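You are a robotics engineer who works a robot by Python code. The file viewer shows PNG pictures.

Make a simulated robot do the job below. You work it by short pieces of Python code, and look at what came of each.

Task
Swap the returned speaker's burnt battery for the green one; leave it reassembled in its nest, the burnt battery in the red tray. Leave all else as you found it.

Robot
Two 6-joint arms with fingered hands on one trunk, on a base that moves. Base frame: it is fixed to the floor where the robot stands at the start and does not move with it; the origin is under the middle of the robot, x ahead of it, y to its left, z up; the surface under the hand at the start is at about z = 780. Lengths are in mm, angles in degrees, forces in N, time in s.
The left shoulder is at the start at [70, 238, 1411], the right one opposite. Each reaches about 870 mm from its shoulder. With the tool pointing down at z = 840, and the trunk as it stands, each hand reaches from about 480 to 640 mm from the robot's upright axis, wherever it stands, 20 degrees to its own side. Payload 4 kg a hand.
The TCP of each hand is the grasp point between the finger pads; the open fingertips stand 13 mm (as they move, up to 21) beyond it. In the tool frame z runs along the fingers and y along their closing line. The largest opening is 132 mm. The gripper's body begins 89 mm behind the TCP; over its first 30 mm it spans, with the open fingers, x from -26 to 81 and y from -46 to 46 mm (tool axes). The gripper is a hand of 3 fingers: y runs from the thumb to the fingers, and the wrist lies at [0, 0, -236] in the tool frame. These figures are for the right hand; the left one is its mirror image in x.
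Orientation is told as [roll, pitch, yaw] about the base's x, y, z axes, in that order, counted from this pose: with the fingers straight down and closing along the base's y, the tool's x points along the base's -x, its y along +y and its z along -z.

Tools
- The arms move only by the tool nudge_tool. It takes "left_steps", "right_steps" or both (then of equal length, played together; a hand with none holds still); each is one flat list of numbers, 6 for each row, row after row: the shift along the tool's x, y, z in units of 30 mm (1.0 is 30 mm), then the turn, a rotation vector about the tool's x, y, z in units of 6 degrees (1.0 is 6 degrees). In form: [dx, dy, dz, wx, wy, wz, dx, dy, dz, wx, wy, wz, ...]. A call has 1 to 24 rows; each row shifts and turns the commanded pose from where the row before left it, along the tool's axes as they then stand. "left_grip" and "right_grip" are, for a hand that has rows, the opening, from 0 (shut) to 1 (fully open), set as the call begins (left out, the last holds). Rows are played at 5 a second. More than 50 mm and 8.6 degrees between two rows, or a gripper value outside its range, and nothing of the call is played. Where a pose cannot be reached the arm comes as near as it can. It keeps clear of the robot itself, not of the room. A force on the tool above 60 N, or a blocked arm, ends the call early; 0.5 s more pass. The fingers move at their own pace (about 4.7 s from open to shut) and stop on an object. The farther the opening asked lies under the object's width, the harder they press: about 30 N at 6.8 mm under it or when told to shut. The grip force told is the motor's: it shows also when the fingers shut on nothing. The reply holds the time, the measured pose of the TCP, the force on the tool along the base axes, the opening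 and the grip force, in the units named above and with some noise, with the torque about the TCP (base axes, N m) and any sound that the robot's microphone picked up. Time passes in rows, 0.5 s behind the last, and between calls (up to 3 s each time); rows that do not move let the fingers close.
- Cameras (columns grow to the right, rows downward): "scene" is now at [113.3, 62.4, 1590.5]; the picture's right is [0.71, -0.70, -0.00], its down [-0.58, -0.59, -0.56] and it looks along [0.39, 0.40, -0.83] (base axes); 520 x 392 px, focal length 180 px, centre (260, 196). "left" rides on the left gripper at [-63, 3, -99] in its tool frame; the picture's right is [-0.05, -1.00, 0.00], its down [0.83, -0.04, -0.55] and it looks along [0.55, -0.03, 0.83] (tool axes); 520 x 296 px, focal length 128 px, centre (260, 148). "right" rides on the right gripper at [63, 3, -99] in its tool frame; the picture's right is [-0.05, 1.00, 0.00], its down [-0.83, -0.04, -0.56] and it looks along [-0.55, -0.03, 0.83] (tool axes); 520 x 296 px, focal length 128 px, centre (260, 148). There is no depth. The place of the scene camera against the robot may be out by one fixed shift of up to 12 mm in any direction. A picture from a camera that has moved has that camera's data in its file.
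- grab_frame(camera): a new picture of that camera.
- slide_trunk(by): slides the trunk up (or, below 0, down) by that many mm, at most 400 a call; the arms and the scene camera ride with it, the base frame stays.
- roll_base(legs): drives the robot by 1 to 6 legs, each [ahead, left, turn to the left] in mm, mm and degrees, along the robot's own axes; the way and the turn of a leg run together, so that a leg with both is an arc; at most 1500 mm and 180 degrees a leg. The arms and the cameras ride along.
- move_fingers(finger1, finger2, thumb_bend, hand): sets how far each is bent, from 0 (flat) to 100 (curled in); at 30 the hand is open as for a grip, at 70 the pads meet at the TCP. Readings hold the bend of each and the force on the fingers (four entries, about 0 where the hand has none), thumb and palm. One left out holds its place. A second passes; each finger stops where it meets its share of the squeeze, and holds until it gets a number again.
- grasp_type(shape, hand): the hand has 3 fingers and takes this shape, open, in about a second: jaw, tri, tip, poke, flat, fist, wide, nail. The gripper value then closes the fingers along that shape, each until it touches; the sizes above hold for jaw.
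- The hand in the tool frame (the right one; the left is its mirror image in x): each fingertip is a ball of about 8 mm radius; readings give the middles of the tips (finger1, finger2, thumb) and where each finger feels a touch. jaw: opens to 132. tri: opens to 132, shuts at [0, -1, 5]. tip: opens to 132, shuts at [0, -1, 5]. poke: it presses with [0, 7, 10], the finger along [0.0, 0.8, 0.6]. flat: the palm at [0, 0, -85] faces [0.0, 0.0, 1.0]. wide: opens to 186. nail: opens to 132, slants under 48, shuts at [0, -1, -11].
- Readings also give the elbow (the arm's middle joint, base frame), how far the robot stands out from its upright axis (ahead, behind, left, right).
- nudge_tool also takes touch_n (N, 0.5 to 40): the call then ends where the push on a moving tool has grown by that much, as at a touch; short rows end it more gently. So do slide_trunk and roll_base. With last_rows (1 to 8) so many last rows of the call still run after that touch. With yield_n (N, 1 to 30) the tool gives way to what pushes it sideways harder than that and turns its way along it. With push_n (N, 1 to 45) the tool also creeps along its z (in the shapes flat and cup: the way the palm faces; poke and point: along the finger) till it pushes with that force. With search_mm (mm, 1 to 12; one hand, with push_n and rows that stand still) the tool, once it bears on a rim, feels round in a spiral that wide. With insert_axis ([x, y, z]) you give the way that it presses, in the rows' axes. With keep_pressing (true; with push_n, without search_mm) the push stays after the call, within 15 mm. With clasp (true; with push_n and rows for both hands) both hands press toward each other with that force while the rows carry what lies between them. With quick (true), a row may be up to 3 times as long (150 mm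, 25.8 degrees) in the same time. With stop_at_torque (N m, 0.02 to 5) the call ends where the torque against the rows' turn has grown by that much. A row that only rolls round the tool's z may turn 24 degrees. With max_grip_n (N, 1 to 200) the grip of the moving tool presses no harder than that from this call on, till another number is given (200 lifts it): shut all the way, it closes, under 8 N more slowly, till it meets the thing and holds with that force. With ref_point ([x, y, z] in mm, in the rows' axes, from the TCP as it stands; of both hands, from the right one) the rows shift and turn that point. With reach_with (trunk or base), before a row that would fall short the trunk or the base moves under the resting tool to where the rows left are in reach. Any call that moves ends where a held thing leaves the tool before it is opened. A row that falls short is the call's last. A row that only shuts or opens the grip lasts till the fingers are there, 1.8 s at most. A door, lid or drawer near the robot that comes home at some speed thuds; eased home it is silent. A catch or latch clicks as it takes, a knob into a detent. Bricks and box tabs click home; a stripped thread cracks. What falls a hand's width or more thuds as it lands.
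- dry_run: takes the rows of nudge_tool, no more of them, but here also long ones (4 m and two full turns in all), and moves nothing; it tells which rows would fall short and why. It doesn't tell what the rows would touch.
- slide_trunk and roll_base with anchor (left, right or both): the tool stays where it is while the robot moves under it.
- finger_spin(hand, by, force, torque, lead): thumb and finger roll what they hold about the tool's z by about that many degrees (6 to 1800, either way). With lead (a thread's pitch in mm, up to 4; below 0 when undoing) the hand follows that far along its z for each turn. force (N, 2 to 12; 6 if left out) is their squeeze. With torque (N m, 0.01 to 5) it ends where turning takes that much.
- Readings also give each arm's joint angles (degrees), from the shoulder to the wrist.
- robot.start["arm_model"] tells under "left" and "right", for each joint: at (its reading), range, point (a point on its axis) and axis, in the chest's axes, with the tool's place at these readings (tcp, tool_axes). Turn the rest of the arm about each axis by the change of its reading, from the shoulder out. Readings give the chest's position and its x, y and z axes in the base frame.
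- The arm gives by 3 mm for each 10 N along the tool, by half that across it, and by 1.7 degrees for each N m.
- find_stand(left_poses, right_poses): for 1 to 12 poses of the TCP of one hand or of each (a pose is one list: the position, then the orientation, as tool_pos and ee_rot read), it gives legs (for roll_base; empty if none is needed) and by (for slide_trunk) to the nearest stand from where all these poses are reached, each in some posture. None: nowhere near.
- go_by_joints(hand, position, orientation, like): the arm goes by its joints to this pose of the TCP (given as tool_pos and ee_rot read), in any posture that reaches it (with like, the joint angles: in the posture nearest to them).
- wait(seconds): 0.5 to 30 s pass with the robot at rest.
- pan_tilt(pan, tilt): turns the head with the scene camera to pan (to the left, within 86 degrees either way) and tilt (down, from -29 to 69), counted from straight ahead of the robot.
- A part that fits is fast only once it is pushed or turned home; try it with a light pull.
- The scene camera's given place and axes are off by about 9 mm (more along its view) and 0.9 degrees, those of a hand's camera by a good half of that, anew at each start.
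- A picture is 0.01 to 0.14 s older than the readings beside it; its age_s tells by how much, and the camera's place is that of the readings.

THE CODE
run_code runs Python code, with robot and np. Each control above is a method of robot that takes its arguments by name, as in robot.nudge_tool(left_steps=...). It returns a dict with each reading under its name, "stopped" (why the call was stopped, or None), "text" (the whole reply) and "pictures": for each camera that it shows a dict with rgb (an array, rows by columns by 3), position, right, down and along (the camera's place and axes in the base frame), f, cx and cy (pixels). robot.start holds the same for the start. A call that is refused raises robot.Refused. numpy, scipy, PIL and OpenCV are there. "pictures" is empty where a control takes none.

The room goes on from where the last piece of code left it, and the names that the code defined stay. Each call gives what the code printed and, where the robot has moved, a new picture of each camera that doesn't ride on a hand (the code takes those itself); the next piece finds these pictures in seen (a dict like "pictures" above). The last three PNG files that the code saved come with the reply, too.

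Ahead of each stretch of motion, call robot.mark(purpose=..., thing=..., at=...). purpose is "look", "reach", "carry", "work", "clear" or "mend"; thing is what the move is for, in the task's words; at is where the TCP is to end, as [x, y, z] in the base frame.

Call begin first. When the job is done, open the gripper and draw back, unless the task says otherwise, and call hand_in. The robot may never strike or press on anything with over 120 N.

Request:
begin()

```text
The code runs in /workdir/runs/start0.
time: 0.0
left_tool_pos: [375.8, 453.6, 1001.0]
left_ee_rot: [-0.2, 0.0, 0.1]
left_contact_force: [-0.6, -0.8, -0.6]
left_torque: [-0.02, 0.02, -0.02]
left_finger_gap: 131.8
left_grip_force: 0.1
left_shape: jaw
left_bend: [30.0, 30.0, 30.0]
left_finger forces: [0.0, 0.0, 0.1, 0.1, 0.0, 0.0]
left_fingertips: [[-11.5, 73.9, 4.9], [11.9, 73.8, 5.1], [0.0, -75.1, 3.7]]
left_joint angles: [-13.3, 65.7, 0.0, 111.0, 62.8, -85.9, 109.1]
left_elbow: [68.0, 529.4, 1274.4]
right_tool_pos: [544.4, -236.9, 902.7]
right_ee_rot: [0.0, 0.2, 0.1]
right_contact_force: [-0.5, 0.0, 0.2]
right_torque: [0.0, -0.02, -0.01]
right_finger_gap: 131.7
right_grip_force: 0.2
right_shape: jaw
right_bend: [30.0, 30.0, 30.0]
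right_finger forces: [0.1, 0.1, 0.0, 0.1, 0.0, 0.0]
right_fingertips: [[11.9, 74.7, 5.0], [-12.1, 73.6, 4.5], [0.1, -74.8, 4.4]]
right_joint angles: [23.5, 0.0, 0.0, 73.9, 0.0, -97.3, -90.0]
right_elbow: [227.1, -237.4, 1129.7]
trunk travel left (down, up): [-856.0, 84.0]
robot x, y, heading: [-3.9, 3.4, -0.1]
stands out: [581.0, 235.0, 606.0, 322.0]
chest position: [3.1, 1.7, 1410.2]
chest axes: [[1.0, 0.0, -0.0021], [0.0, 1.0, -0.001], [0.0021, 0.001, 1.0]]
head pan, tilt: [45.4, 55.7]
at 0 s; pictures: scene
```

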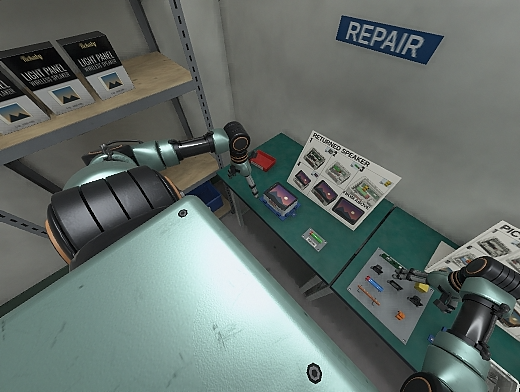

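```python
from PIL import Image
import numpy as np
print(robot.start.keys())
print(robot.start['text'])
print(robot.start['arm_model'])
def save(p,name,box=None,s=3):
    im=Image.fromarray(np.asarray(p['rgb']).astype(np.uint8))
    if box: im=im.crop(box)
    im=im.resize((int(im.width*s),int(im.height*s)),Image.LANCZOS)
    im.save(name)
r=robot.grab_frame(camera='scene')
print(r.keys())
p=r['pictures']['scene']
print({k:v for k,v in p.items() if k!='rgb'})
save(p,'a.png',(210,110,420,280),6)
save(robot.grab_frame(camera='left')['pictures']['left'],'b.png')
save(robot.grab_frame(camera='right')['pictures']['right'],'c.png')
```

```text
dict_keys(['stopped', 'text', 'time', 'left_tool_pos', 'left_ee_rot', 'left_contact_force', 'left_torque', 'left_finger_gap', 'left_grip_force', 'left_shape', 'left_bend', 'left_finger forces', 'left_fingertips', 'left_joint angles', 'left_elbow', 'right_tool_pos', 'right_ee_rot', 'right_contact_force', 'right_torque', 'right_finger_gap', 'right_grip_force', 'right_shape', 'right_bend', 'right_finger forces', 'right_fingertips', 'right_joint angles', 'right_elbow', 'trunk travel left (down, up)', 'robot x, y, heading', 'stands out', 'chest position', 'chest axes', 'head pan, tilt', 'pictures', 'arm_model'])
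time: 0.0
left_tool_pos: [375.8, 453.6, 1001.0]
left_ee_rot: [-0.2, 0.0, 0.1]
left_contact_force: [-0.6, -0.8, -0.6]
left_torque: [-0.02, 0.02, -0.02]
left_finger_gap: 131.8
left_grip_force: 0.1
left_shape: jaw
left_bend: [30.0, 30.0, 30.0]
left_finger forces: [0.0, 0.0, 0.1, 0.1, 0.0, 0.0]
left_fingertips: [[-11.5, 73.9, 4.9], [11.9, 73.8, 5.1], [0.0, -75.1, 3.7]]
left_joint angles: [-13.3, 65.7, 0.0, 111.0, 62.8, -85.9, 109.1]
left_elbow: [68.0, 529.4, 1274.4]
right_tool_pos: [544.4, -236.9, 902.7]
right_ee_rot: [0.0, 0.2, 0.1]
right_contact_force: [-0.5, 0.0, 0.2]
right_torque: [0.0, -0.02, -0.01]
right_finger_gap: 131.7
right_grip_force: 0.2
right_shape: jaw
right_bend: [30.0, 30.0, 30.0]
right_finger forces: [0.1, 0.1, 0.0, 0.1, 0.0, 0.0]
right_fingertips: [[11.9, 74.7, 5.0], [-12.1, 73.6, 4.5], [0.1, -74.8, 4.4]]
right_joint angles: [23.5, 0.0, 0.0, 73.9, 0.0, -97.3, -90.0]
right_elbow: [227.1, -237.4, 1129.7]
trunk travel left (down, up): [-856.0, 84.0]
robot x, y, heading: [-3.9, 3.4, -0.1]
stands out: [581.0, 235.0, 606.0, 322.0]
chest position: [3.1, 1.7, 1410.2]
chest axes: [[1.0, 0.0, -0.0021], [0.0, 1.0, -0.001], [0.0021, 0.001, 1.0]]
head pan, tilt: [45.4, 55.7]
{'left': {'at': [-13.29, 65.68, 0.0, 111.02, 62.75, -85.88, 109.12], 'range': [[-66.0, 170.0], [-23.0, 147.0], [0.0, 0.0], [2.0, 144.0], [-164.0, 164.0], [-115.0, 115.0], [-172.0, 172.0]], 'point': [[67.0, 166.4, 0.8], [67.0, 236.2, 0.8], [58.0, 323.9, -37.6], [66.1, 528.5, -134.2], [169.0, 520.9, -154.8], [371.2, 450.8, -169.7], [371.4, 450.9, -224.7]], 'axis': [[0.0, -1.0, -0.001], [0.9737, 0.0002, -0.2278], [0.0, 0.0, 0.0], [-0.2076, -0.4109, -0.8877], [-0.9426, 0.3268, 0.0692], [-0.3277, -0.9448, -0.0019], [-0.0031, -0.0009, 1.0]], 'slides': [False, False, False, False, False, False, False], 'tcp':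 [372.0, 451.1, -406.0], 'tool_axes': [[-1.0, 0.0001, -0.0031], [0.0001, 1.0, 0.0009], [0.0031, 0.0009, -1.0]]}, 'right': {'at': [23.5, 0.01, 0.0, 73.9, 0.0, -97.34, -90.0], 'range': [[-66.0, 170.0], [-23.0, 147.0], [0.0, 0.0], [2.0, 144.0], [-164.0, 164.0], [-115.0, 115.0], [-172.0, 172.0]], 'point': [[67.0, -169.3, 0.4], [67.0, -239.1, 0.3], [105.5, -239.0, -87.8], [222.9, -238.9, -281.4], [326.9, -238.9, -297.8], [539.5, -238.9, -269.7], [539.7, -238.8, -324.7]], 'axis': [[0.0, -1.0, -0.001], [-0.9162, 0.0004, -0.4007], [0.0, 0.0, 0.0], [0.0, -1.0, -0.0009], [0.9914, -0.0002, 0.131], [0.0, -1.0, -0.0009], [0.0032, 0.0009, -1.0]], 'slides': [False, False, False, False, False, False, False], 'tcp': [540.3, -238.7, -506.1], 'tool_axes': [[-1.0, 0.0001, -0.0032], [0.0001, 1.0, 0.0009], [0.0032, 0.0009, -1.0]]}}
dict_keys(['stopped', 'text', 'taken', 'pictures'])
{'position': array([ 113.3,   62.4, 1590.5]), 'right': array([ 0.7123, -0.7018, -0.0008]), 'down': array([-0.581 , -0.5891, -0.5617]), 'along': array([ 0.3937,  0.4006, -0.8274]), 'f': 179.7, 'cx': 260.0, 'cy': 196.0, 'age_s': 0.049}
at 0 s; pictures: a.png, b.png, c.png
```

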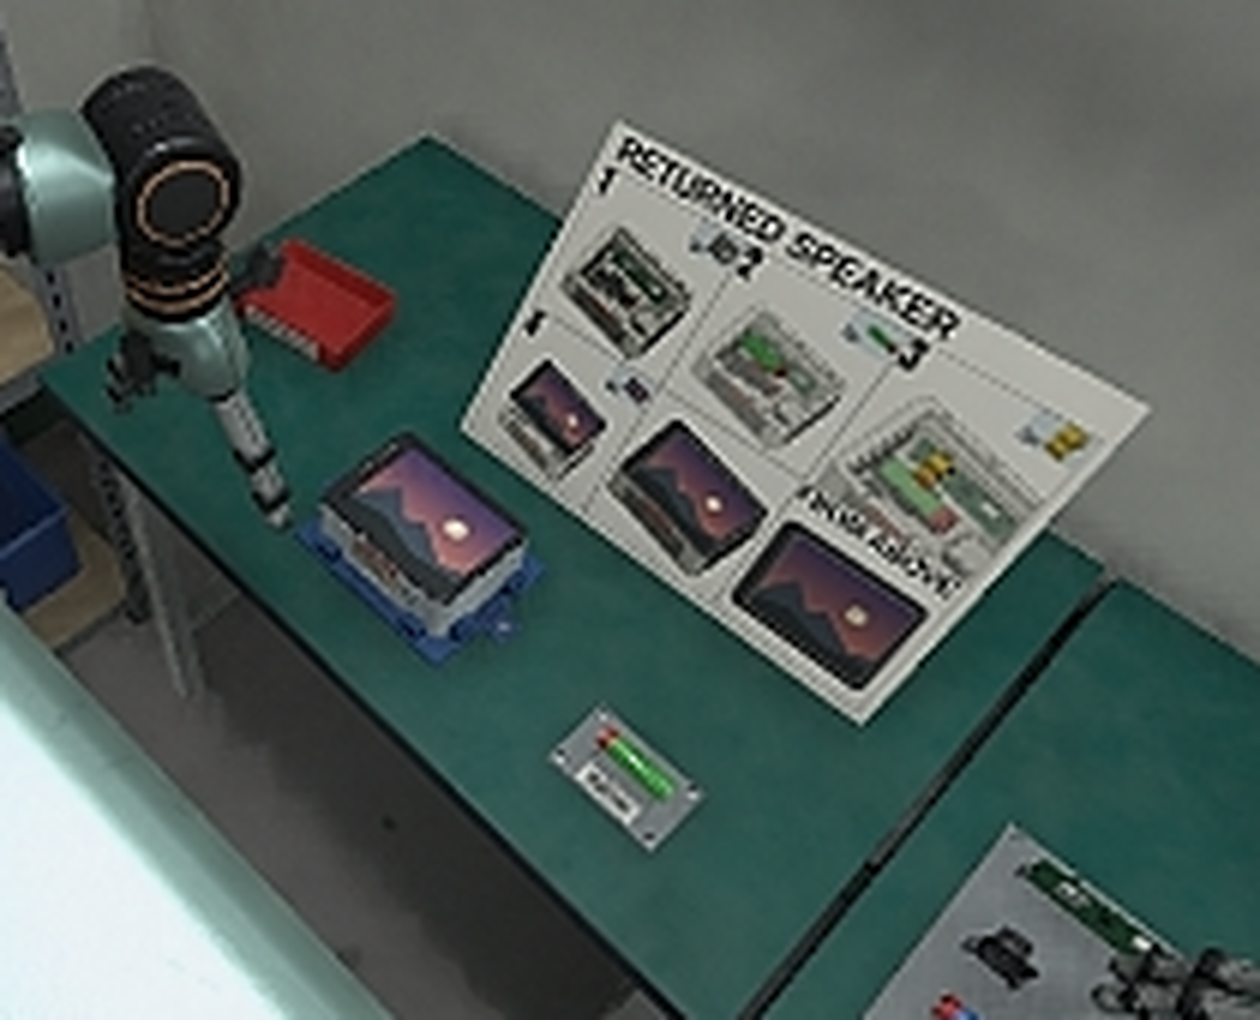

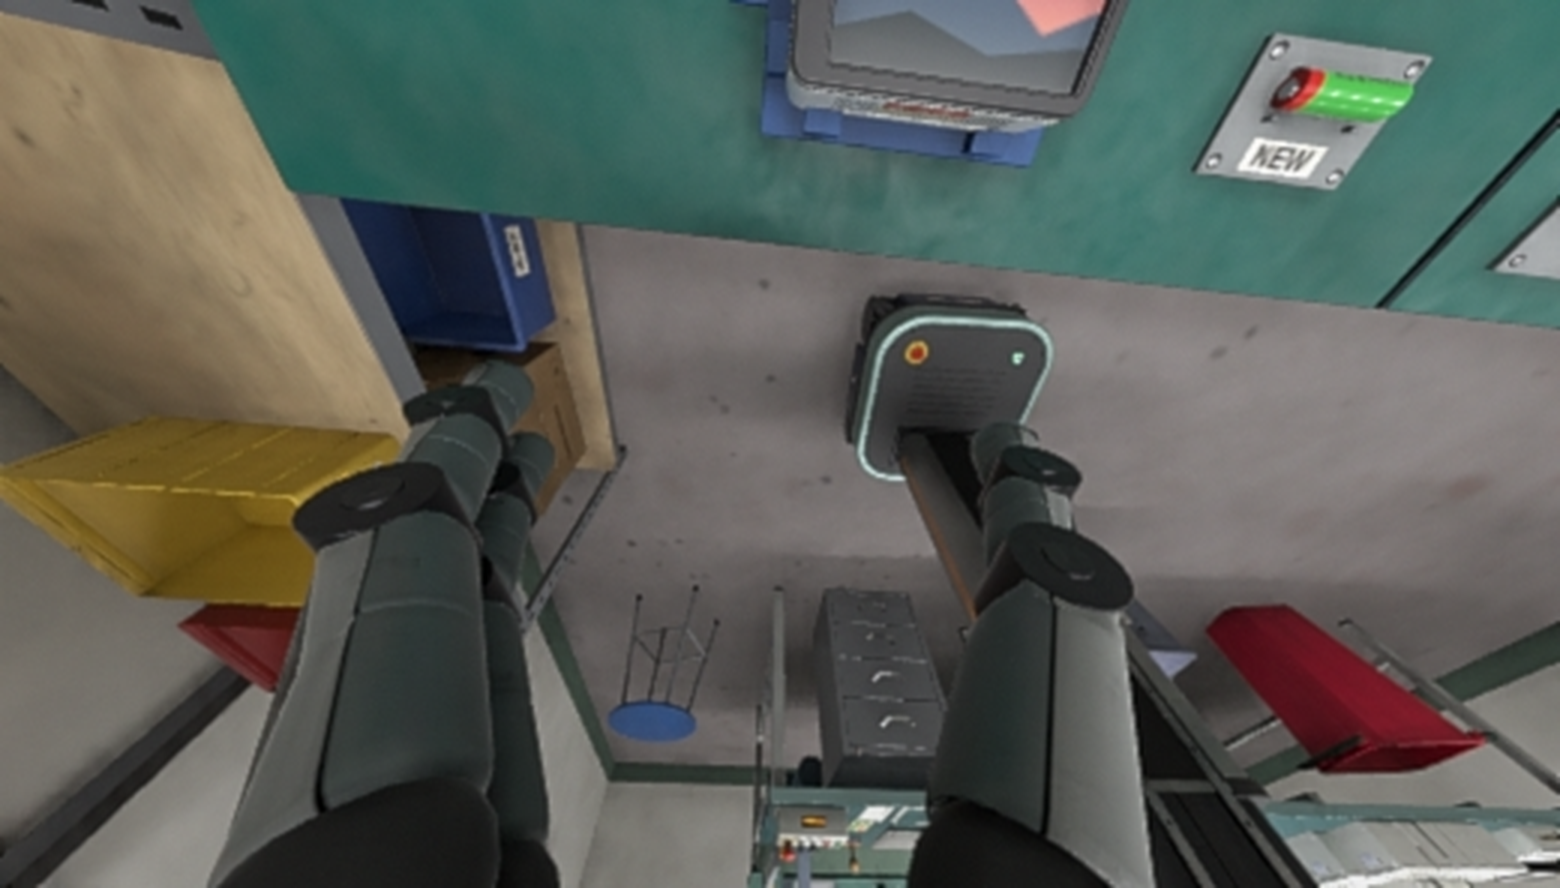

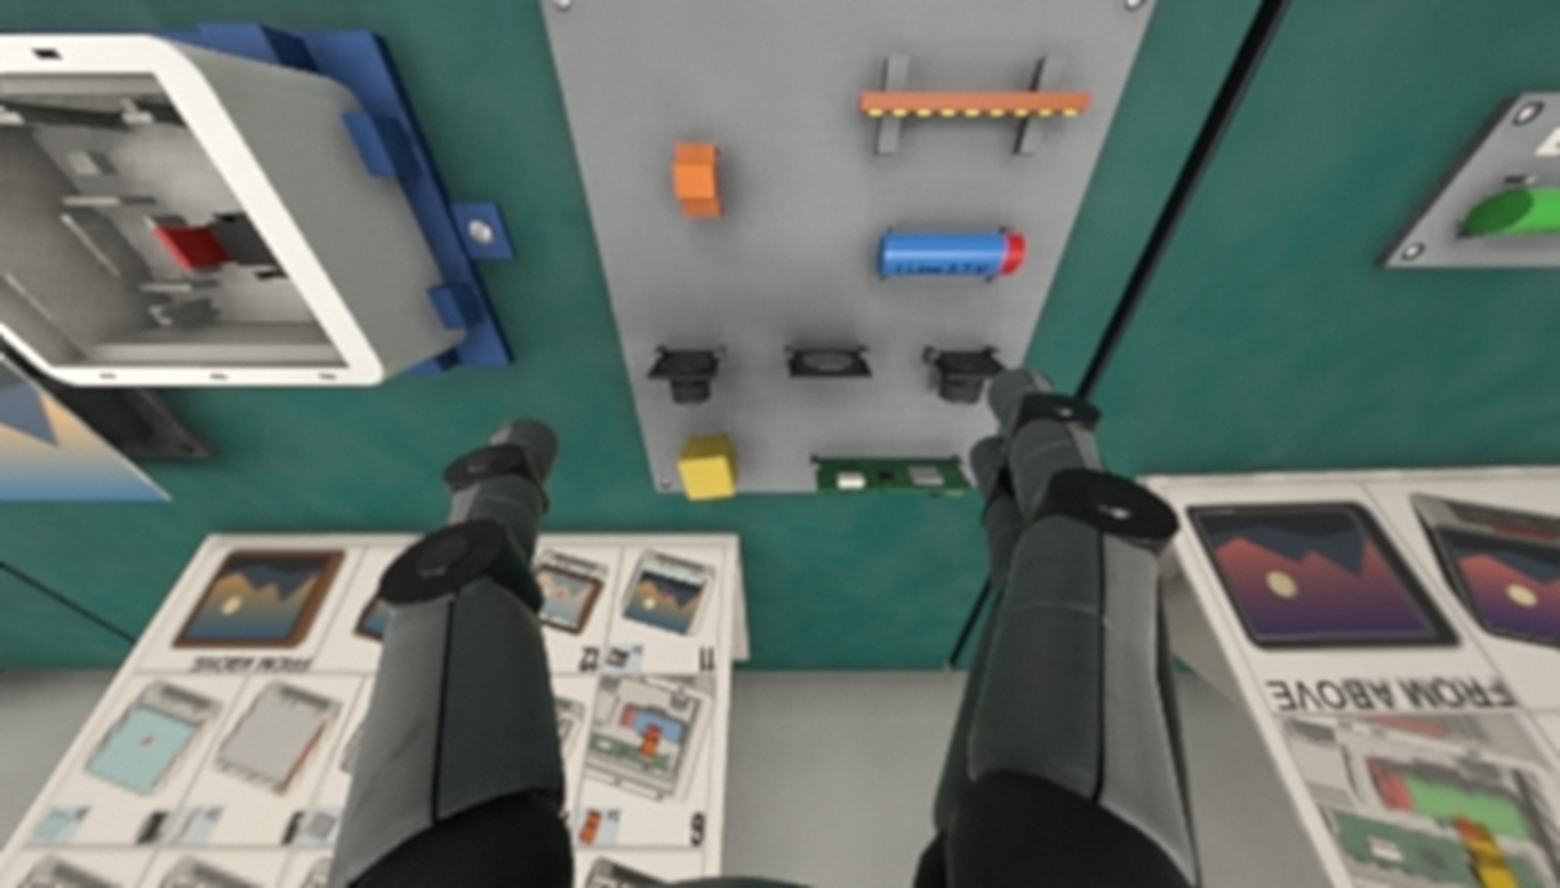

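```python
import cv2
from scipy.spatial.transform import Rotation as Rot
def grab(cam,n=6):
    ps=[robot.grab_frame(camera=cam)['pictures'][cam] for _ in range(n)]
    p=dict(ps[-1]); p['rgb']=np.mean([q['rgb'].astype(float) for q in ps],0)
    for k in ['position','right','down','along']:
        p[k]=np.mean([q[k] for q in ps],0)
    return p
def ray(p,u,v):
    d=p['along']+p['right']*(u-p['cx'])/p['f']+p['down']*(v-p['cy'])/p['f']
    return d/np.linalg.norm(d)
def onz(p,u,v,z):
    d=ray(p,u,v); return p['position']+d*(z-p['position'][2])/d[2]
def proj(p,X):
    X=np.asarray(X,float)-p['position']
    z=X@p['along']
    return np.stack([p['cx']+p['f']*(X@p['right'])/z,p['cy']+p['f']*(X@p['down'])/z],-1)
def tri(obs):
    A=np.zeros((3,3));b=np.zeros(3)
    for p,u,v in obs:
        d=ray(p,u,v);M=np.eye(3)-np.outer(d,d);A+=M;b+=M@p['position']
    X=np.linalg.solve(A,b)
    return X,[np.round(proj(p,X)-[u,v],1) for p,u,v in obs]
np.set_printoptions(precision=1,suppress=True)
S0=grab('scene',12);L0=grab('left',12);R0=grab('right',12)
for n,(u,v,z) in dict(bat=(210+635/6,110+765/6,795),spk=(210+425/6,110+520/6,840),tray=(210+320/6,110+305/6,790),cardL=(210+462/6,110+430/6,780),cardR=(210+862/6,110+722/6,780),nest1=(210+435/6,110+665/6,780),nest2=(210+297/6,110+538/6,780),nest3=(210+545/6,110+570/6,780),corner=(210+45/6,110+378/6,780),corner2=(210+428/6,110+135/6,780)).items():
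    print(n,onz(S0,u,v,z))
src=np.float32([[210+617/6,110+120/6],[210+1152/6,110+407/6],[210+862/6,110+725/6],[210+460/6,110+430/6]])-0.5
dst=np.float32([[0,0],[1400,0],[1400,1000],[0,1000]])
H=cv2.getPerspectiveTransform(src,dst)
Image.fromarray(np.clip(cv2.warpPerspective(S0['rgb'],H,(1400,1000),flags=cv2.INTER_LANCZOS4),0,255).astype(np.uint8)).save('a.png')
im=Image.fromarray(R0['rgb'].astype(np.uint8)).crop((370,140,520,296)).rotate(180).resize((1050,1092),Image.LANCZOS);im.save('b.png')
save(S0,'c.png',s=3)
```

```text
bat [512.8 101.  795. ]
spk [542.2 349.2 840. ]
tray [694.1 623.4 790. ]
cardL [679.8 416.7 780. ]
cardR [680.1  -5.  780. ]
nest1 [473.8 269.5 780. ]
nest2 [480.3 439.7 780. ]
nest3 [611.9 262.8 780. ]
corner [434.8 751.3 780. ]
corner2 [994.1 739.5 780. ]
at 0 s; pictures: a.png, b.png, c.png
```

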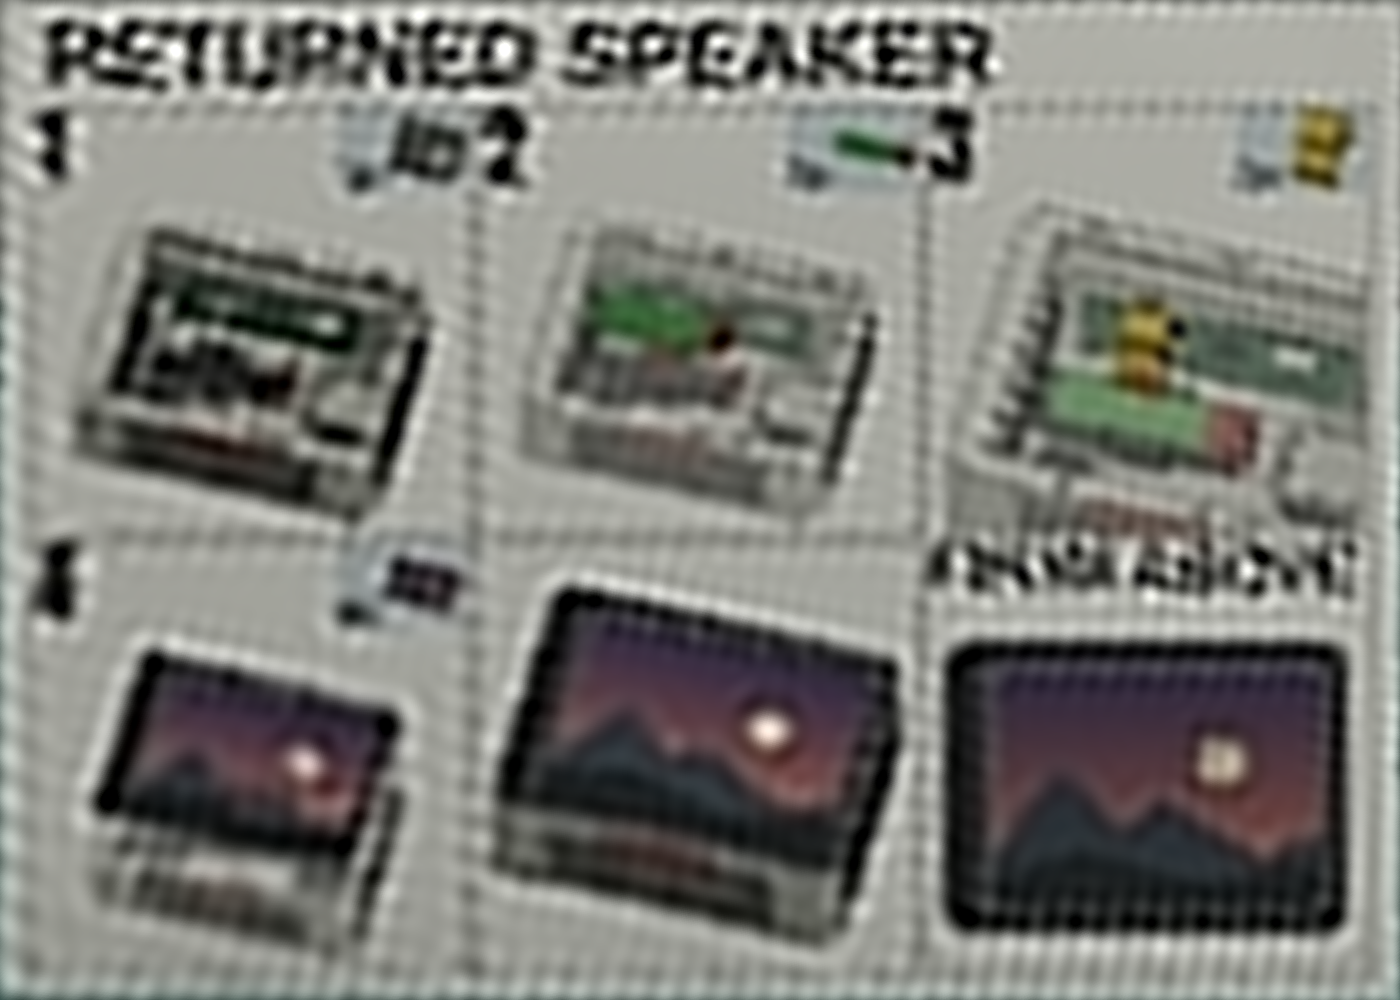

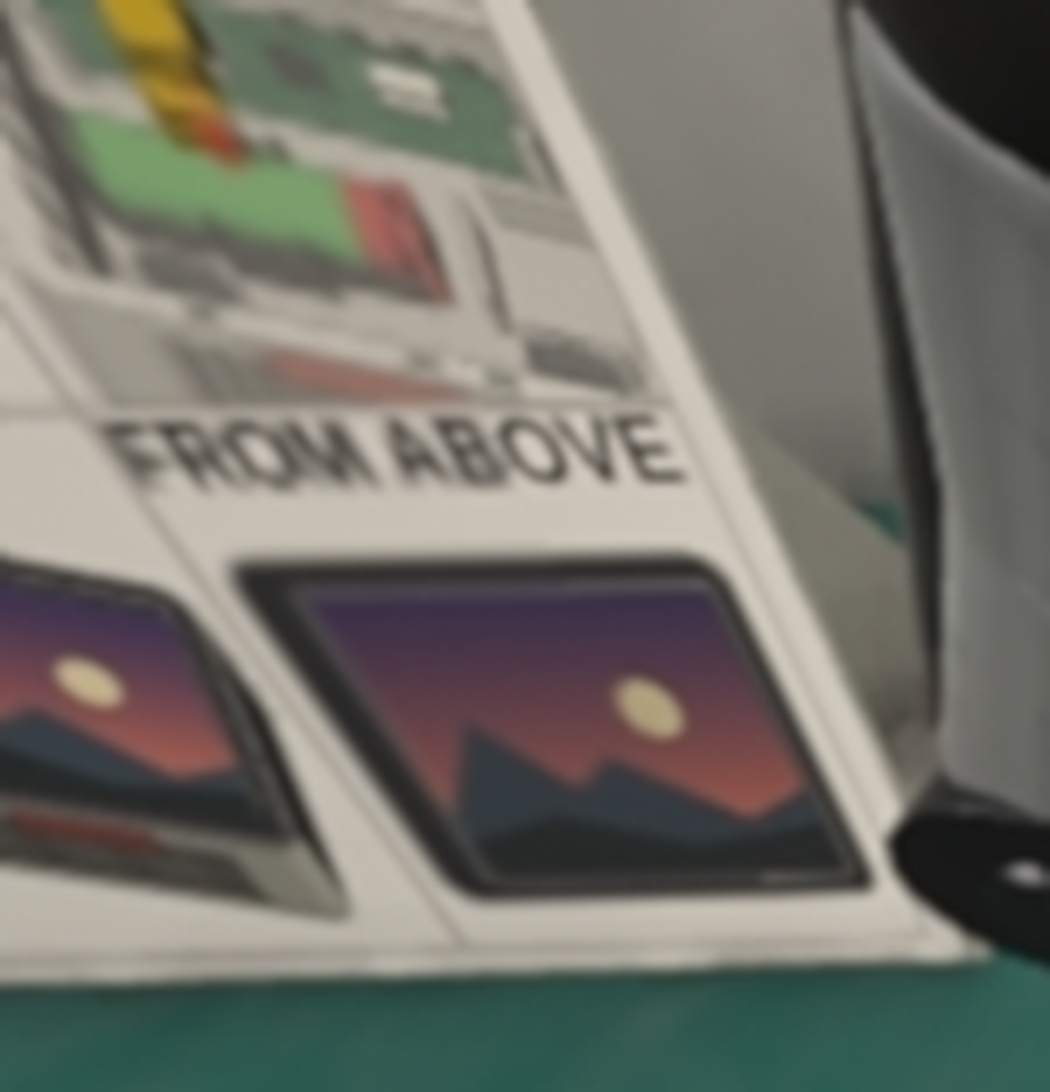

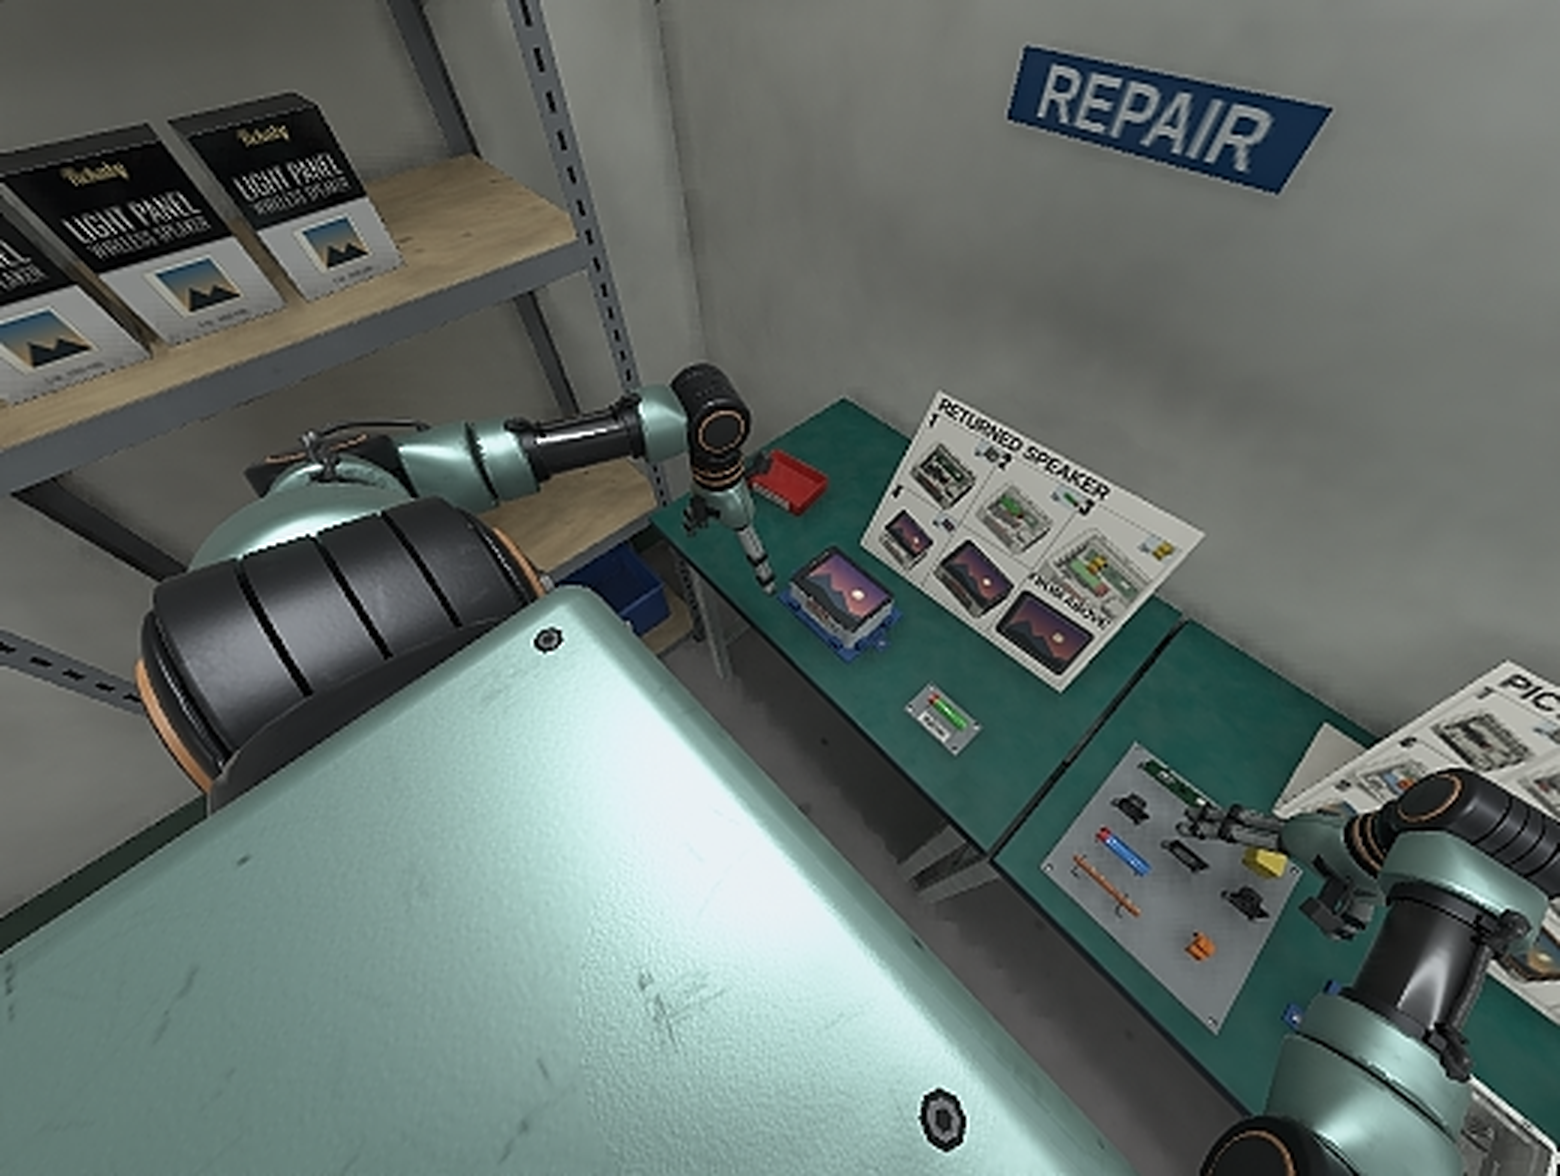

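```python
from PIL import ImageDraw
def ortho(p,z,xr,yr,s=5,grid=10,name=None,lab=20):
    # picture: up = +x, right = -y
    xs=np.arange(xr[1],xr[0],-1/s); ys=np.arange(yr[1],yr[0],-1/s)
    Y,X=np.meshgrid(ys,xs)
    P=np.stack([X,Y,np.full_like(X,z)],-1)
    uv=proj(p,P).astype(np.float32)-0.5
    im=cv2.remap(p['rgb'].astype(np.float32),uv[...,0],uv[...,1],cv2.INTER_CUBIC)
    im=Image.fromarray(np.clip(im,0,255).astype(np.uint8))
    d=ImageDraw.Draw(im,'RGBA')
    if grid:
        for x in np.arange(np.ceil(xr[0]/grid)*grid,xr[1],grid):
            v=(xr[1]-x)*s; d.line([(0,v),(im.width,v)],fill=(255,255,0,90 if x%lab==0 else 35))
            if x%lab==0:d.text((2,v),str(int(x)),fill=(255,255,0,255))
        for y in np.arange(np.ceil(yr[0]/grid)*grid,yr[1],grid):
            u=(yr[1]-y)*s; d.line([(u,0),(u,im.height)],fill=(255,255,0,90 if y%lab==0 else 35))
            if y%lab==0:d.text((u+2,2),str(int(y)),fill=(255,255,0,255))
    if name: im.save(name)
    return im
def zoom(p,box,s,name=None,gam=1.0,step=10):
    a=255*(np.clip(p['rgb'],0,255)/255.)**gam
    im=Image.fromarray(a.astype(np.uint8)).crop(box)
    im=im.resize((im.width*s,im.height*s),Image.BICUBIC)
    d=ImageDraw.Draw(im,'RGBA')
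    for u in range(int(np.ceil(box[0]/step))*step,box[2],step):
        d.line([((u-box[0])*s,0),((u-box[0])*s,8)],fill=(255,255,0,255)); d.text(((u-box[0])*s+2,8),str(u),fill=(255,255,0,255))
    for v in range(int(np.ceil(box[1]/step))*step,box[3],step):
        d.line([(0,(v-box[1])*s),(8,(v-box[1])*s)],fill=(255,255,0,255)); d.text((10,(v-box[1])*s-4),str(v),fill=(255,255,0,255))
    if name: im.save(name)
    return im
zoom(L0,(230,0,490,110),6,'a.png')
zoom(S0,(250,172,310,228),18,'b.png',step=5)
zoom(R0,(0,0,260,180),6,'c.png')
for p in (L0,R0): print(p['position'],p['f'],p['cx'],p['cy'])
```

```text
[ 439.2  456.4 1101.6] 127.5 260.0 148.0
[ 481.8 -233.4 1001. ] 127.5 260.0 148.0
at 0 s; pictures: a.png, b.png, c.png
```

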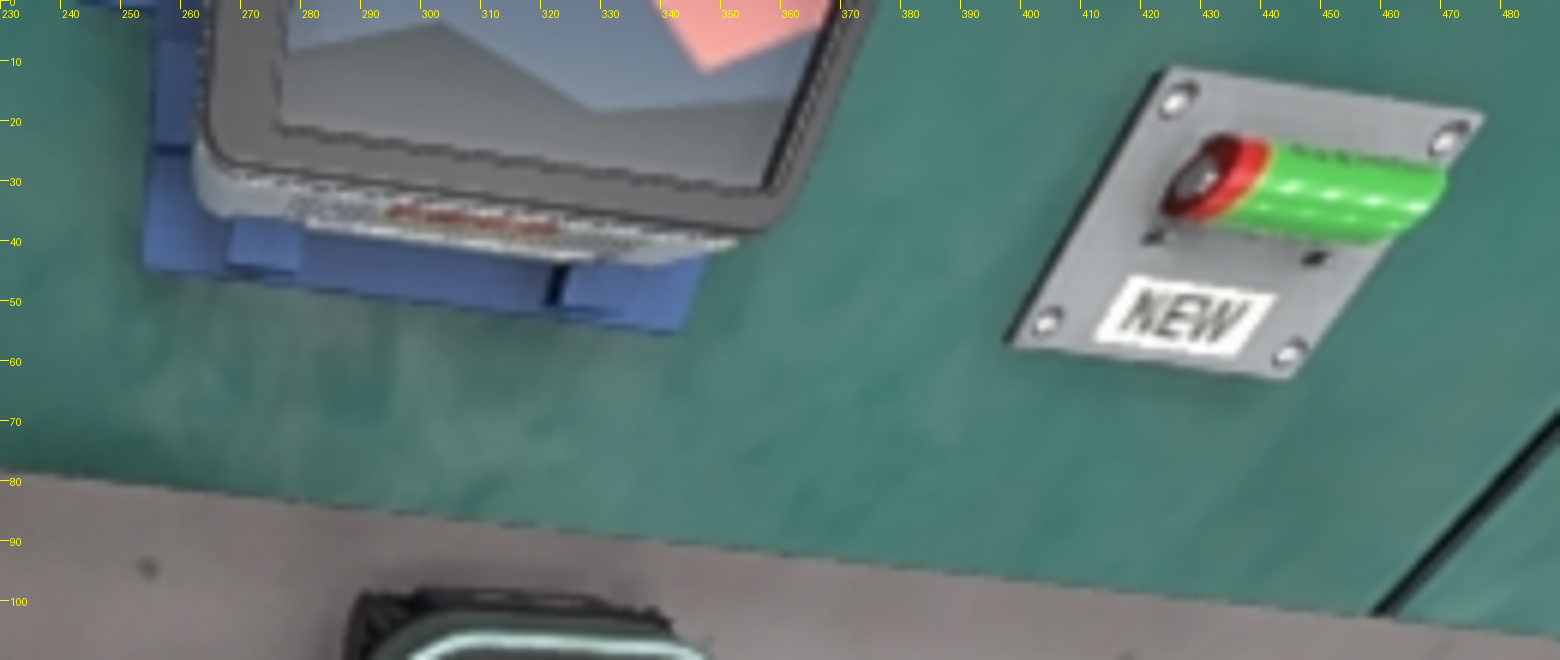

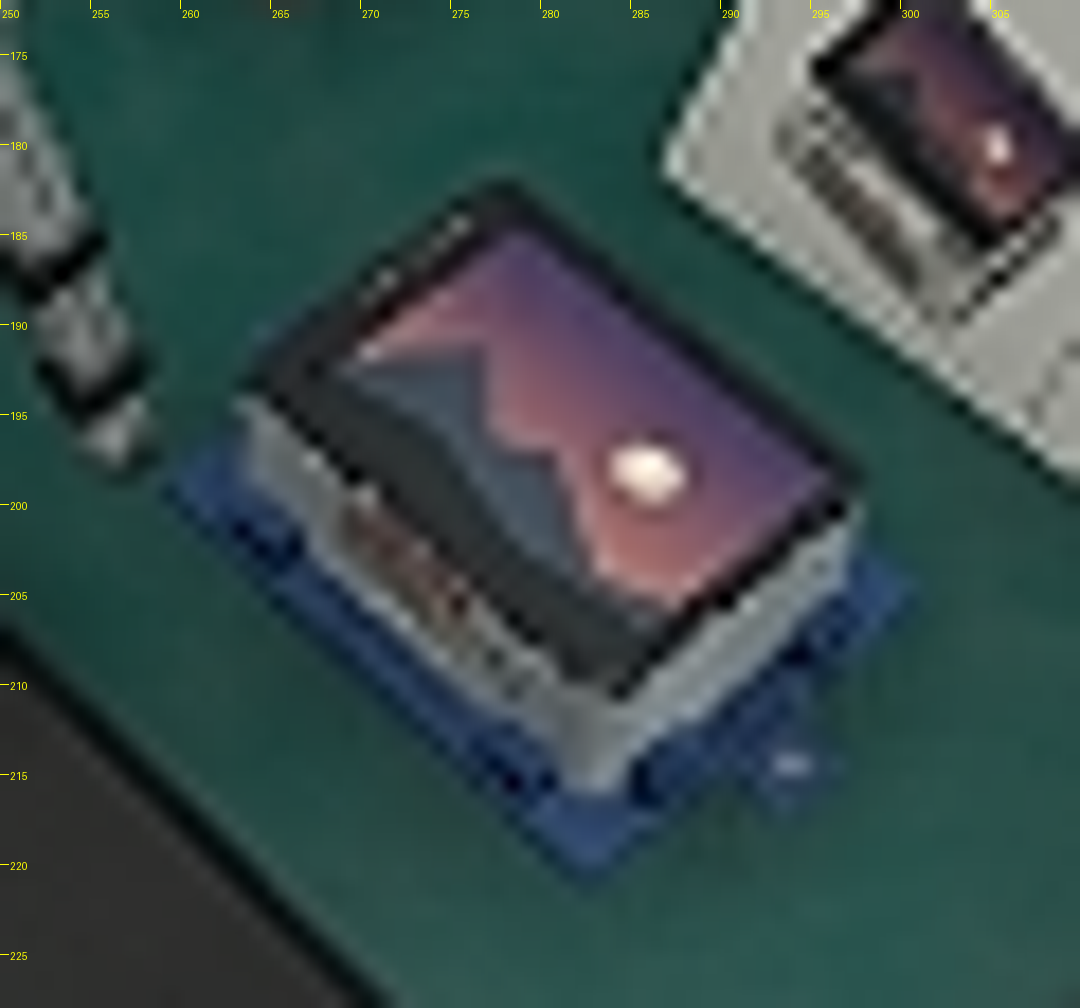

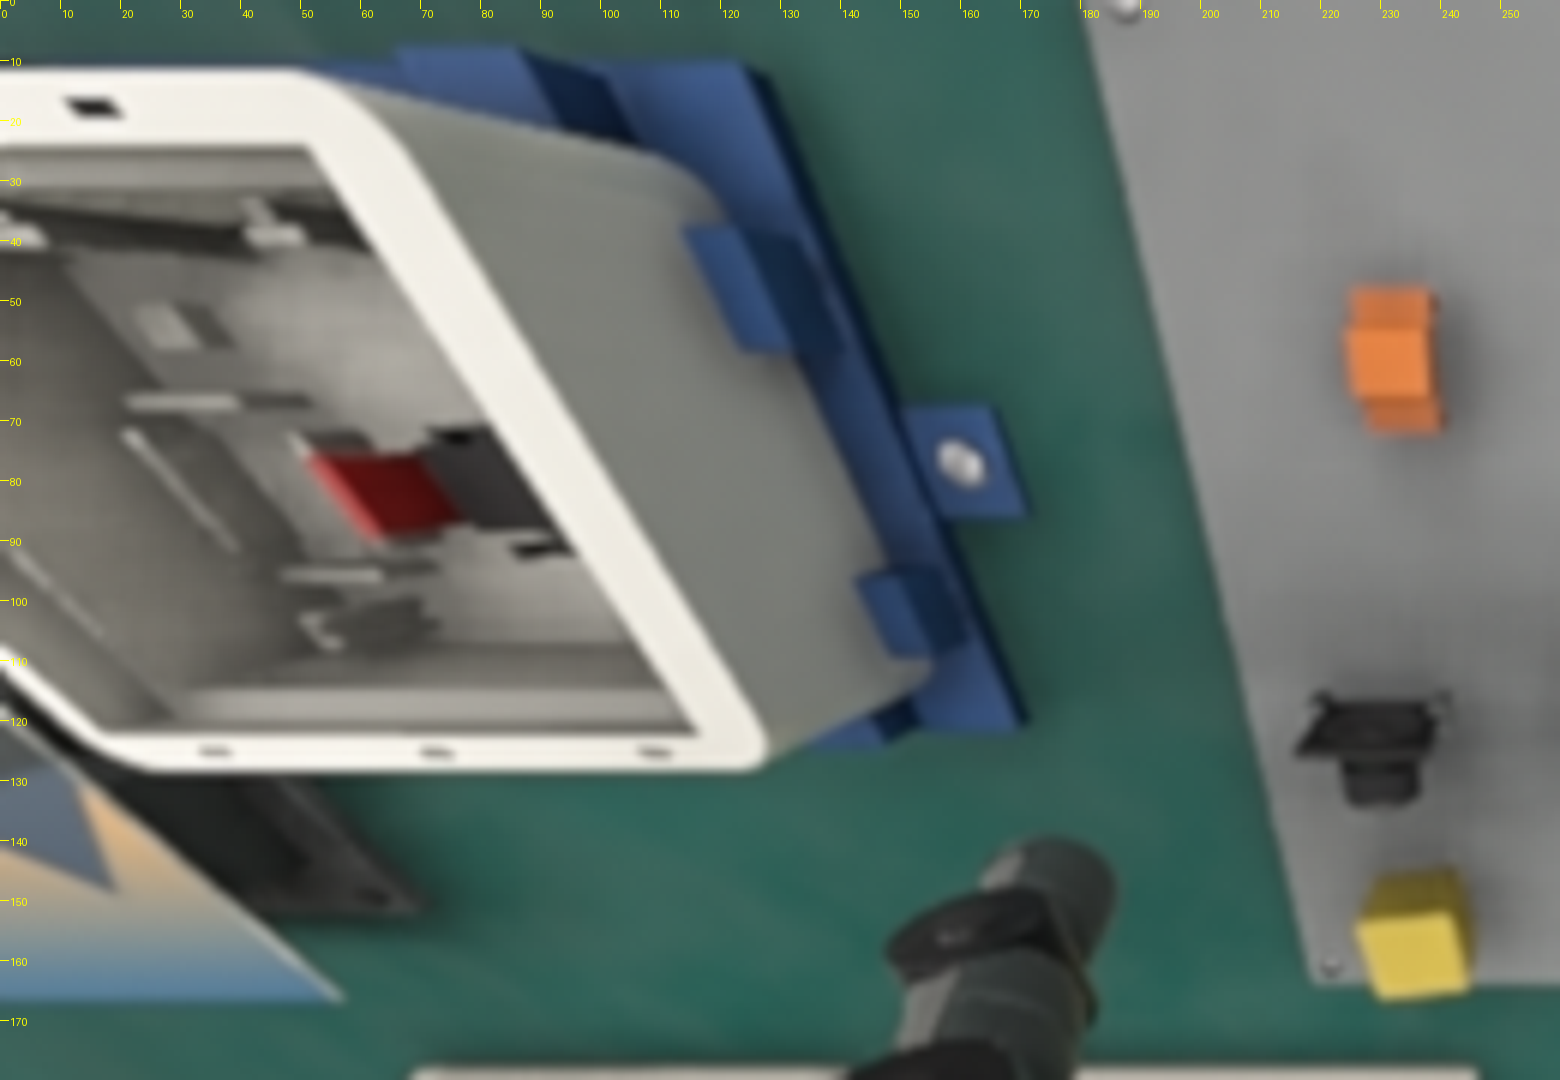

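```python
print('nest near right',tri([(L0,343.5,55.5),(S0,282.7,221)]), onz(L0,343.5,55.5,784))
print('nest near left',tri([(L0,253.8,44.8),(S0,258.8,199.3)]), onz(L0,253.8,44.8,784))
print('valley',tri([(L0,347.3,12.5),(S0,282.9,203.8)]))
print('lid near right',tri([(L0,358.5,38),(S0,284,210.5)]))
print('lid near left',tri([(L0,266,26),(S0,263.5,193.5)]))
for u,v in [(426.5,16.5),(471,23),(404.3,53.5),(444.7,59)]: print('screw',onz(L0,u,v,783))
for u,v in [(1526/3,112/3),(1412/3,250/3)]: print('screwR',onz(R0,u,v,783))
for z in (830,840,850):
    print(z,onz(L0,358.5,38,z),onz(L0,266,26,z),[onz(S0,u,v,z) for u,v in [(284,211),(263,193.5),(278,181.5),(298.3,199)]])
# shelf
print('post',tri([(L0,290/3,190/3),(S0,651/3,519/3)]))
print('card top', onz(S0,210+617/6,110+120/6,1000),onz(S0,210+1152/6,110+407/6,1000))
print('card top', onz(S0,210+617/6,110+120/6,1040),onz(S0,210+1152/6,110+407/6,1040))
RB=np.diag([-1.,1,-1])
def Rof(rpy): return Rot.from_euler('xyz',rpy,degrees=True).as_matrix()@RB
def rpyof(R): return Rot.from_matrix(R@RB.T).as_euler('xyz',degrees=True)
AM=robot.start['arm_model']
def fk(h,q,full=False):
    m=AM[h];T=np.eye(4);pts=[]
    for i in range(7):
        pts.append((T@np.r_[m['point'][i],1])[:3])
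        if i==2: continue
        a=np.array(m['axis'][i]);a/=np.linalg.norm(a);P=np.array(m['point'][i])
        R=Rot.from_rotvec(a*np.radians(q[i]-m['at'][i])).as_matrix()
        M=np.eye(4);M[:3,:3]=R;M[:3,3]=P-R@P;T=T@M
    p=(T@np.r_[m['tcp'],1])[:3];R=T[:3,:3]@np.array(m['tool_axes']).T
    return (p,R,pts) if full else (p,R)
from scipy.optimize import least_squares
def ik(h,pos,rpy,q0,chest=(3.1,1.7,1410.2),head=0):
    m=AM[h];idx=[0,1,3,4,5,6];rg=np.array(m['range'])[idx]
    C=Rot.from_euler('z',head,degrees=True).as_matrix()
    pt=C.T@(np.array(pos)-chest);Rt=C.T@Rof(rpy)
    def f(x):
        q=np.zeros(7);q[idx]=x;p,R=fk(h,q)
        return np.r_[p-pt,300*Rot.from_matrix(R@Rt.T).as_rotvec()]
    s=least_squares(f,np.clip(np.array(q0)[idx],rg[:,0]+.1,rg[:,1]-.1),bounds=(rg[:,0],rg[:,1]))
    q=np.zeros(7);q[idx]=s.x
    return q,round(np.linalg.norm(s.fun),1),C@fk(h,q,True)[2][3]+chest
q0=[20,10,0,75,0,-90,0]
for cz in (1410,1310,1250):
  print(cz)
  for pos,yaw in [((542,349,840),-90),((542,349,950),-90),((542,349,800),90),((513,101,795),-90),((513,101,795),90),((513,101,900),-90),((694,623,830),-90),((530,560,800),-90)]:
    for q7 in ([0] if yaw==-90 else [-170,170]):
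        print(pos,yaw,*ik('left',pos,[0,0,yaw],q0[:6]+[q7],chest=(3,2,cz)))
```

```text
nest near right (array([469.6, 274.6, 768.2]), [array([ 4.3, -4.9]), array([-1.8,  0.8])]) [460.1 288.4 784. ]
nest near left (array([479.4, 462.6, 757.7]), [array([ 4.1, -5.8]), array([-2.3,  0.2])]) [467.3 469.7 784. ]
valley (array([518.4, 321.4, 822.6]), [array([ 4.9, -7.4]), array([-1.4,  0.9])])
lid near right (array([489.9, 291.4, 827.5]), [array([ 5.7, -6.8]), array([-1.7,  0.9])])
lid near left (array([499.5, 443.2, 810.5]), [array([ 3.8, -7.1]), array([-1.9,  0.5])])
screw [523.1 163.7 783. ]
screw [519.3  76.3 783. ]
screw [469.8 167.  783. ]
screw [465.5  78.  783. ]
screwR [470.6  90.  783. ]
screwR [524.2  87.  783. ]
830 [480.9 298.  830. ] [487.2 449.3 830. ] [array([496.3, 286.5, 830. ]), array([497.1, 430.8, 830. ]), array([611.1, 429.8, 830. ]), array([600.2, 281.6, 830. ])]
840 [479.4 303.8 840. ] [485.4 449.6 840. ] [array([491.2, 283.6, 840. ]), array([492.1, 426. , 840. ]), array([604.5, 424.9, 840. ]), array([593.8, 278.7, 840. ])]
850 [477.8 309.6 850. ] [483.7 449.8 850. ] [array([486.2, 280.6, 850. ]), array([487.1, 421.2, 850. ]), array([598. , 420.1, 850. ]), array([587.4, 275.8, 850. ])]
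post (array([419.5, 724.9, 832.2]), [array([11.7,  2.9]), array([-0.7, -2.2])])
card top [ 889.3  452.7 1000. ] [ 890.7   -9.9 1000. ]
card top [ 836.7  426.2 1040. ] [ 838.   -5. 1040.]
1410
(542, 349, 840) -90 [ 26.1  12.3   0.   56.3  11.1 -83.2  -6.8] 0.0 [ 235.1  306.6 1143. ]
(542, 349, 950) -90 [  25.1   15.3    0.    77.3   14.2 -102.9   -3.4] 0.0 [ 229.   323.1 1144. ]
(542, 349, 800) 90 [  25.7    6.8    0.    50.3    0.2  -75.1 -172. ] 69.0 [ 235.8  276.5 1137.5]
(542, 349, 800) 90 [ 29.4  11.2   0.   43.7  10.2 -73.9 171.6] 0.0 [ 251.   300.7 1152. ]
(513, 101, 795) -90 [ 23.1 -14.7   0.   51.3 -13.9 -75.6   9.4] 0.0 [ 219.8  157.  1137.6]
(513, 101, 795) 90 [  23.1  -14.7    0.    51.3  -13.9  -75.6 -170.6] 0.0 [ 219.9  157.  1137.7]
(513, 101, 795) 90 [ 16.8 -11.2   0.   62.8  -5.5 -77.8 172. ] 74.1 [ 190.1  176.2 1118.6]
(513, 101, 900) -90 [ 19.  -18.8   0.   75.7 -17.7 -95.6   4.6] 0.0 [ 198.   135.4 1133.8]
(694, 623, 830) -90 [ 52.4  27.9   0.   10.8  17.4 -53.8 -29.5] 143.2 [ 313.2  388.2 1262.4]
(530, 560, 800) -90 [ 44.   28.3   0.   10.8  22.9 -57.5 -32.3] 30.3 [ 287.8  390.7 1229.2]
1310
(542, 349, 840) -90 [  24.9   15.     0.    75.8   13.9 -101.3   -3.7] 0.0 [ 228.1  321.6 1043. ]
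(542, 349, 950) -90 [  29.4   18.4    0.    87.    18.6 -115.    -0.8] 14.3 [ 245.9  339.8 1061. ]
(542, 349, 800) 90 [  19.1   13.8    0.    79.1   13.1  -96.2 -172. ] 61.0 [ 200.8  315.2 1026.8]
(542, 349, 800) 90 [ 26.   14.2   0.   66.6  13.3 -93.9 172. ] 14.4 [ 233.6  317.4 1045. ]
(513, 101, 795) -90 [ 19.  -18.6   0.   74.9 -17.5 -94.8   4.8] 0.0 [ 198.1  136.4 1033.5]
(513, 101, 795) 90 [  20.7  -18.7    0.    71.8  -17.8  -94.3 -172. ] 14.2 [ 206.   135.9 1037.5]
(513, 101, 795) 90 [ 12.5 -20.1   0.   85.9 -19.7 -95.8 172. ] 57.7 [ 165.3  128.6 1023.4]
(513, 101, 900) -90 [  22.   -22.7    0.    89.   -22.5 -111.2    0.4] 0.0 [ 209.   114.7 1047.9]
(694, 623, 830) -90 [ 60.6  29.7   0.   10.8  14.2 -63.6 -30.1] 109.1 [ 327.6  397.1 1200.8]
(530, 560, 800) -90 [ 38.8  32.6   0.   34.7  25.3 -79.6 -26.8] 0.0 [ 263.   411.2 1119.7]
1250
(542, 349, 840) -90 [  27.1   16.6    0.    83.2   15.8 -110.7   -2. ] 0.0 [237.3 330.1 991.5]
(542, 349, 950) -90 [  30.1   23.5    0.    91.7   26.8 -115.     2.2] 51.5 [ 243.8  366.4 1012. ]
(542, 349, 800) 90 [  20.3   17.6    0.    87.4   19.  -105.4 -172. ] 51.0 [204.8 335.4 975. ]
(542, 349, 800) 90 [  27.6   15.4    0.    74.6   13.9 -104.   172. ] 22.6 [240.5 323.9 991.5]
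(513, 101, 795) -90 [  20.   -21.     0.    83.9  -20.3 -104.4    2.3] 0.0 [201.1 123.7 979.9]
(513, 101, 795) 90 [  23.   -20.4    0.    78.9  -18.9 -104.  -172. ] 25.0 [215.4 126.9 985.9]
(513, 101, 795) 90 [  15.1  -23.     0.    92.1  -23.9 -104.6  172. ] 44.2 [176.3 113.3 973.7]
(513, 101, 900) -90 [  25.2  -23.     0.    92.2  -22.8 -115.    -0.7] 26.3 [223.4 113.3 996.8]
(694, 623, 830) -90 [ 65.9  30.5   0.   10.8  11.9 -69.6 -30.4] 94.2 [ 334.4  401.3 1166.1]
(530, 560, 800) -90 [ 34.8  36.2   0.   50.4  29.  -91.2 -22.1] 0.0 [ 242.7  427.8 1056.1]
at 0 s; pictures: none, as the robot has not moved
```

```python
from scipy.spatial.transform import Slerp
LAST={'r':robot.start}
CMD={'left':[np.array([375.8,453.6,1001.0]),Rof([0,0,0])],'right':[np.array([544.4,-236.9,902.7]),Rof([0,0,0])]}
def mkrows(h,wps,mm=35,deg=8,start=None):
    p,R=start or CMD[h];rows=[]
    for w in wps:
        p1=np.array(w[0],float);R1=R if w[1] is None else (w[1] if np.ndim(w[1])==2 else Rof(w[1]))
        m=w[2] if len(w)>2 else mm
        rv=Rot.from_matrix(R.T@R1).as_rotvec()
        n=int(max(1,np.ceil(np.linalg.norm(p1-p)/m-1e-6),np.ceil(np.degrees(np.linalg.norm(rv))/deg-1e-6)))
        d=(p1-p)/n
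        for i in range(n):
            rows.append(np.r_[R.T@d/30,np.degrees(rv/n)/6]);R=R@Rot.from_rotvec(rv/n).as_matrix()
        p=p1
    return np.array(rows),[p,R]
def show(r,h='left'):
    print('t',r['time'],'stop',r['stopped'])
    print('  ',*[f"{k}={r.get(h+'_'+k)}" for k in ['tool_pos','ee_rot','contact_force','torque','finger_gap','grip_force','finger forces','fingertips','joint angles']])
    known=('time','left_','right_','trunk','robot x','stands','chest','head')
    for l in r['text'].split('\n'):
        if not l.startswith(known) or 'touch' in l or 'mean' in l: print('   >',l)
def go(h,wps,mm=35,deg=8,grip=None,still=0,quiet=False,**kw):
    rows,end=mkrows(h,wps,mm,deg)
    if still: rows=np.vstack([rows.reshape(-1,6),np.zeros((still,6))])
    assert len(rows)<=24,len(rows)
    a={h+'_steps':[float(x) for x in rows.ravel()]}
    if grip is not None:a[h+'_grip']=float(grip)
    r=robot.nudge_tool(**a,**kw);LAST['r']=r
    CMD[h]=end
    if r['stopped'] or 'push_n' in kw or 'yield_n' in kw:
        CMD[h]=[np.array(r[h+'_tool_pos'],float),end[1]]
    if not quiet: show(r,h)
    return r
V={'L0':L0}
robot.mark(purpose='reach',thing="returned speaker's lid",at=[545,365,835])
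r=go('left',[([480,400,975],[0,0,-48])])
V['L1']=grab('left',8)
r=go('left',[([545,365,915],[0,0,-90])])
V['L2']=grab('left',8)
print(r['pictures'].keys())
save(V['L1'],'a.png');save(V['L2'],'b.png')
```

```text
t 2.5 stop None
   tool_pos=[479.0, 398.6, 977.5] ee_rot=[-0.2, -0.1, -47.7] contact_force=[0.0, 0.0, -0.5] torque=[-0.03, 0.02, 0.02] finger_gap=131.8 grip_force=0.0 finger forces=[0.1, 0.0, 0.0, 0.0, 0.0, 0.0] fingertips=[[-11.5, 73.9, 4.9], [11.9, 73.8, 5.1], [0.0, -75.1, 3.7]] joint angles=[14.1, 29.2, 0.0, 93.6, 29.9, -107.1, 44.0]
   > left joints allow a turn about the tool's z of: [210.0, -120.0]
t 4.1 stop None
   tool_pos=[544.0, 363.9, 916.2] ee_rot=[-0.4, 0.0, -90.1] contact_force=[0.1, 0.8, -0.2] torque=[0.04, 0.01, 0.01] finger_gap=131.8 grip_force=0.0 finger forces=[0.0, 0.0, 0.1, 0.0, 0.0, 0.0] fingertips=[[-11.5, 73.9, 4.9], [11.9, 73.8, 5.1], [0.0, -75.1, 3.7]] joint angles=[24.8, 16.3, 0.0, 71.7, 14.9, -97.4, -5.2]
   > left joints allow a turn about the tool's z of: [160.0, -170.0]
dict_keys([])
at 4 s; pictures: scene, a.png, b.png
```

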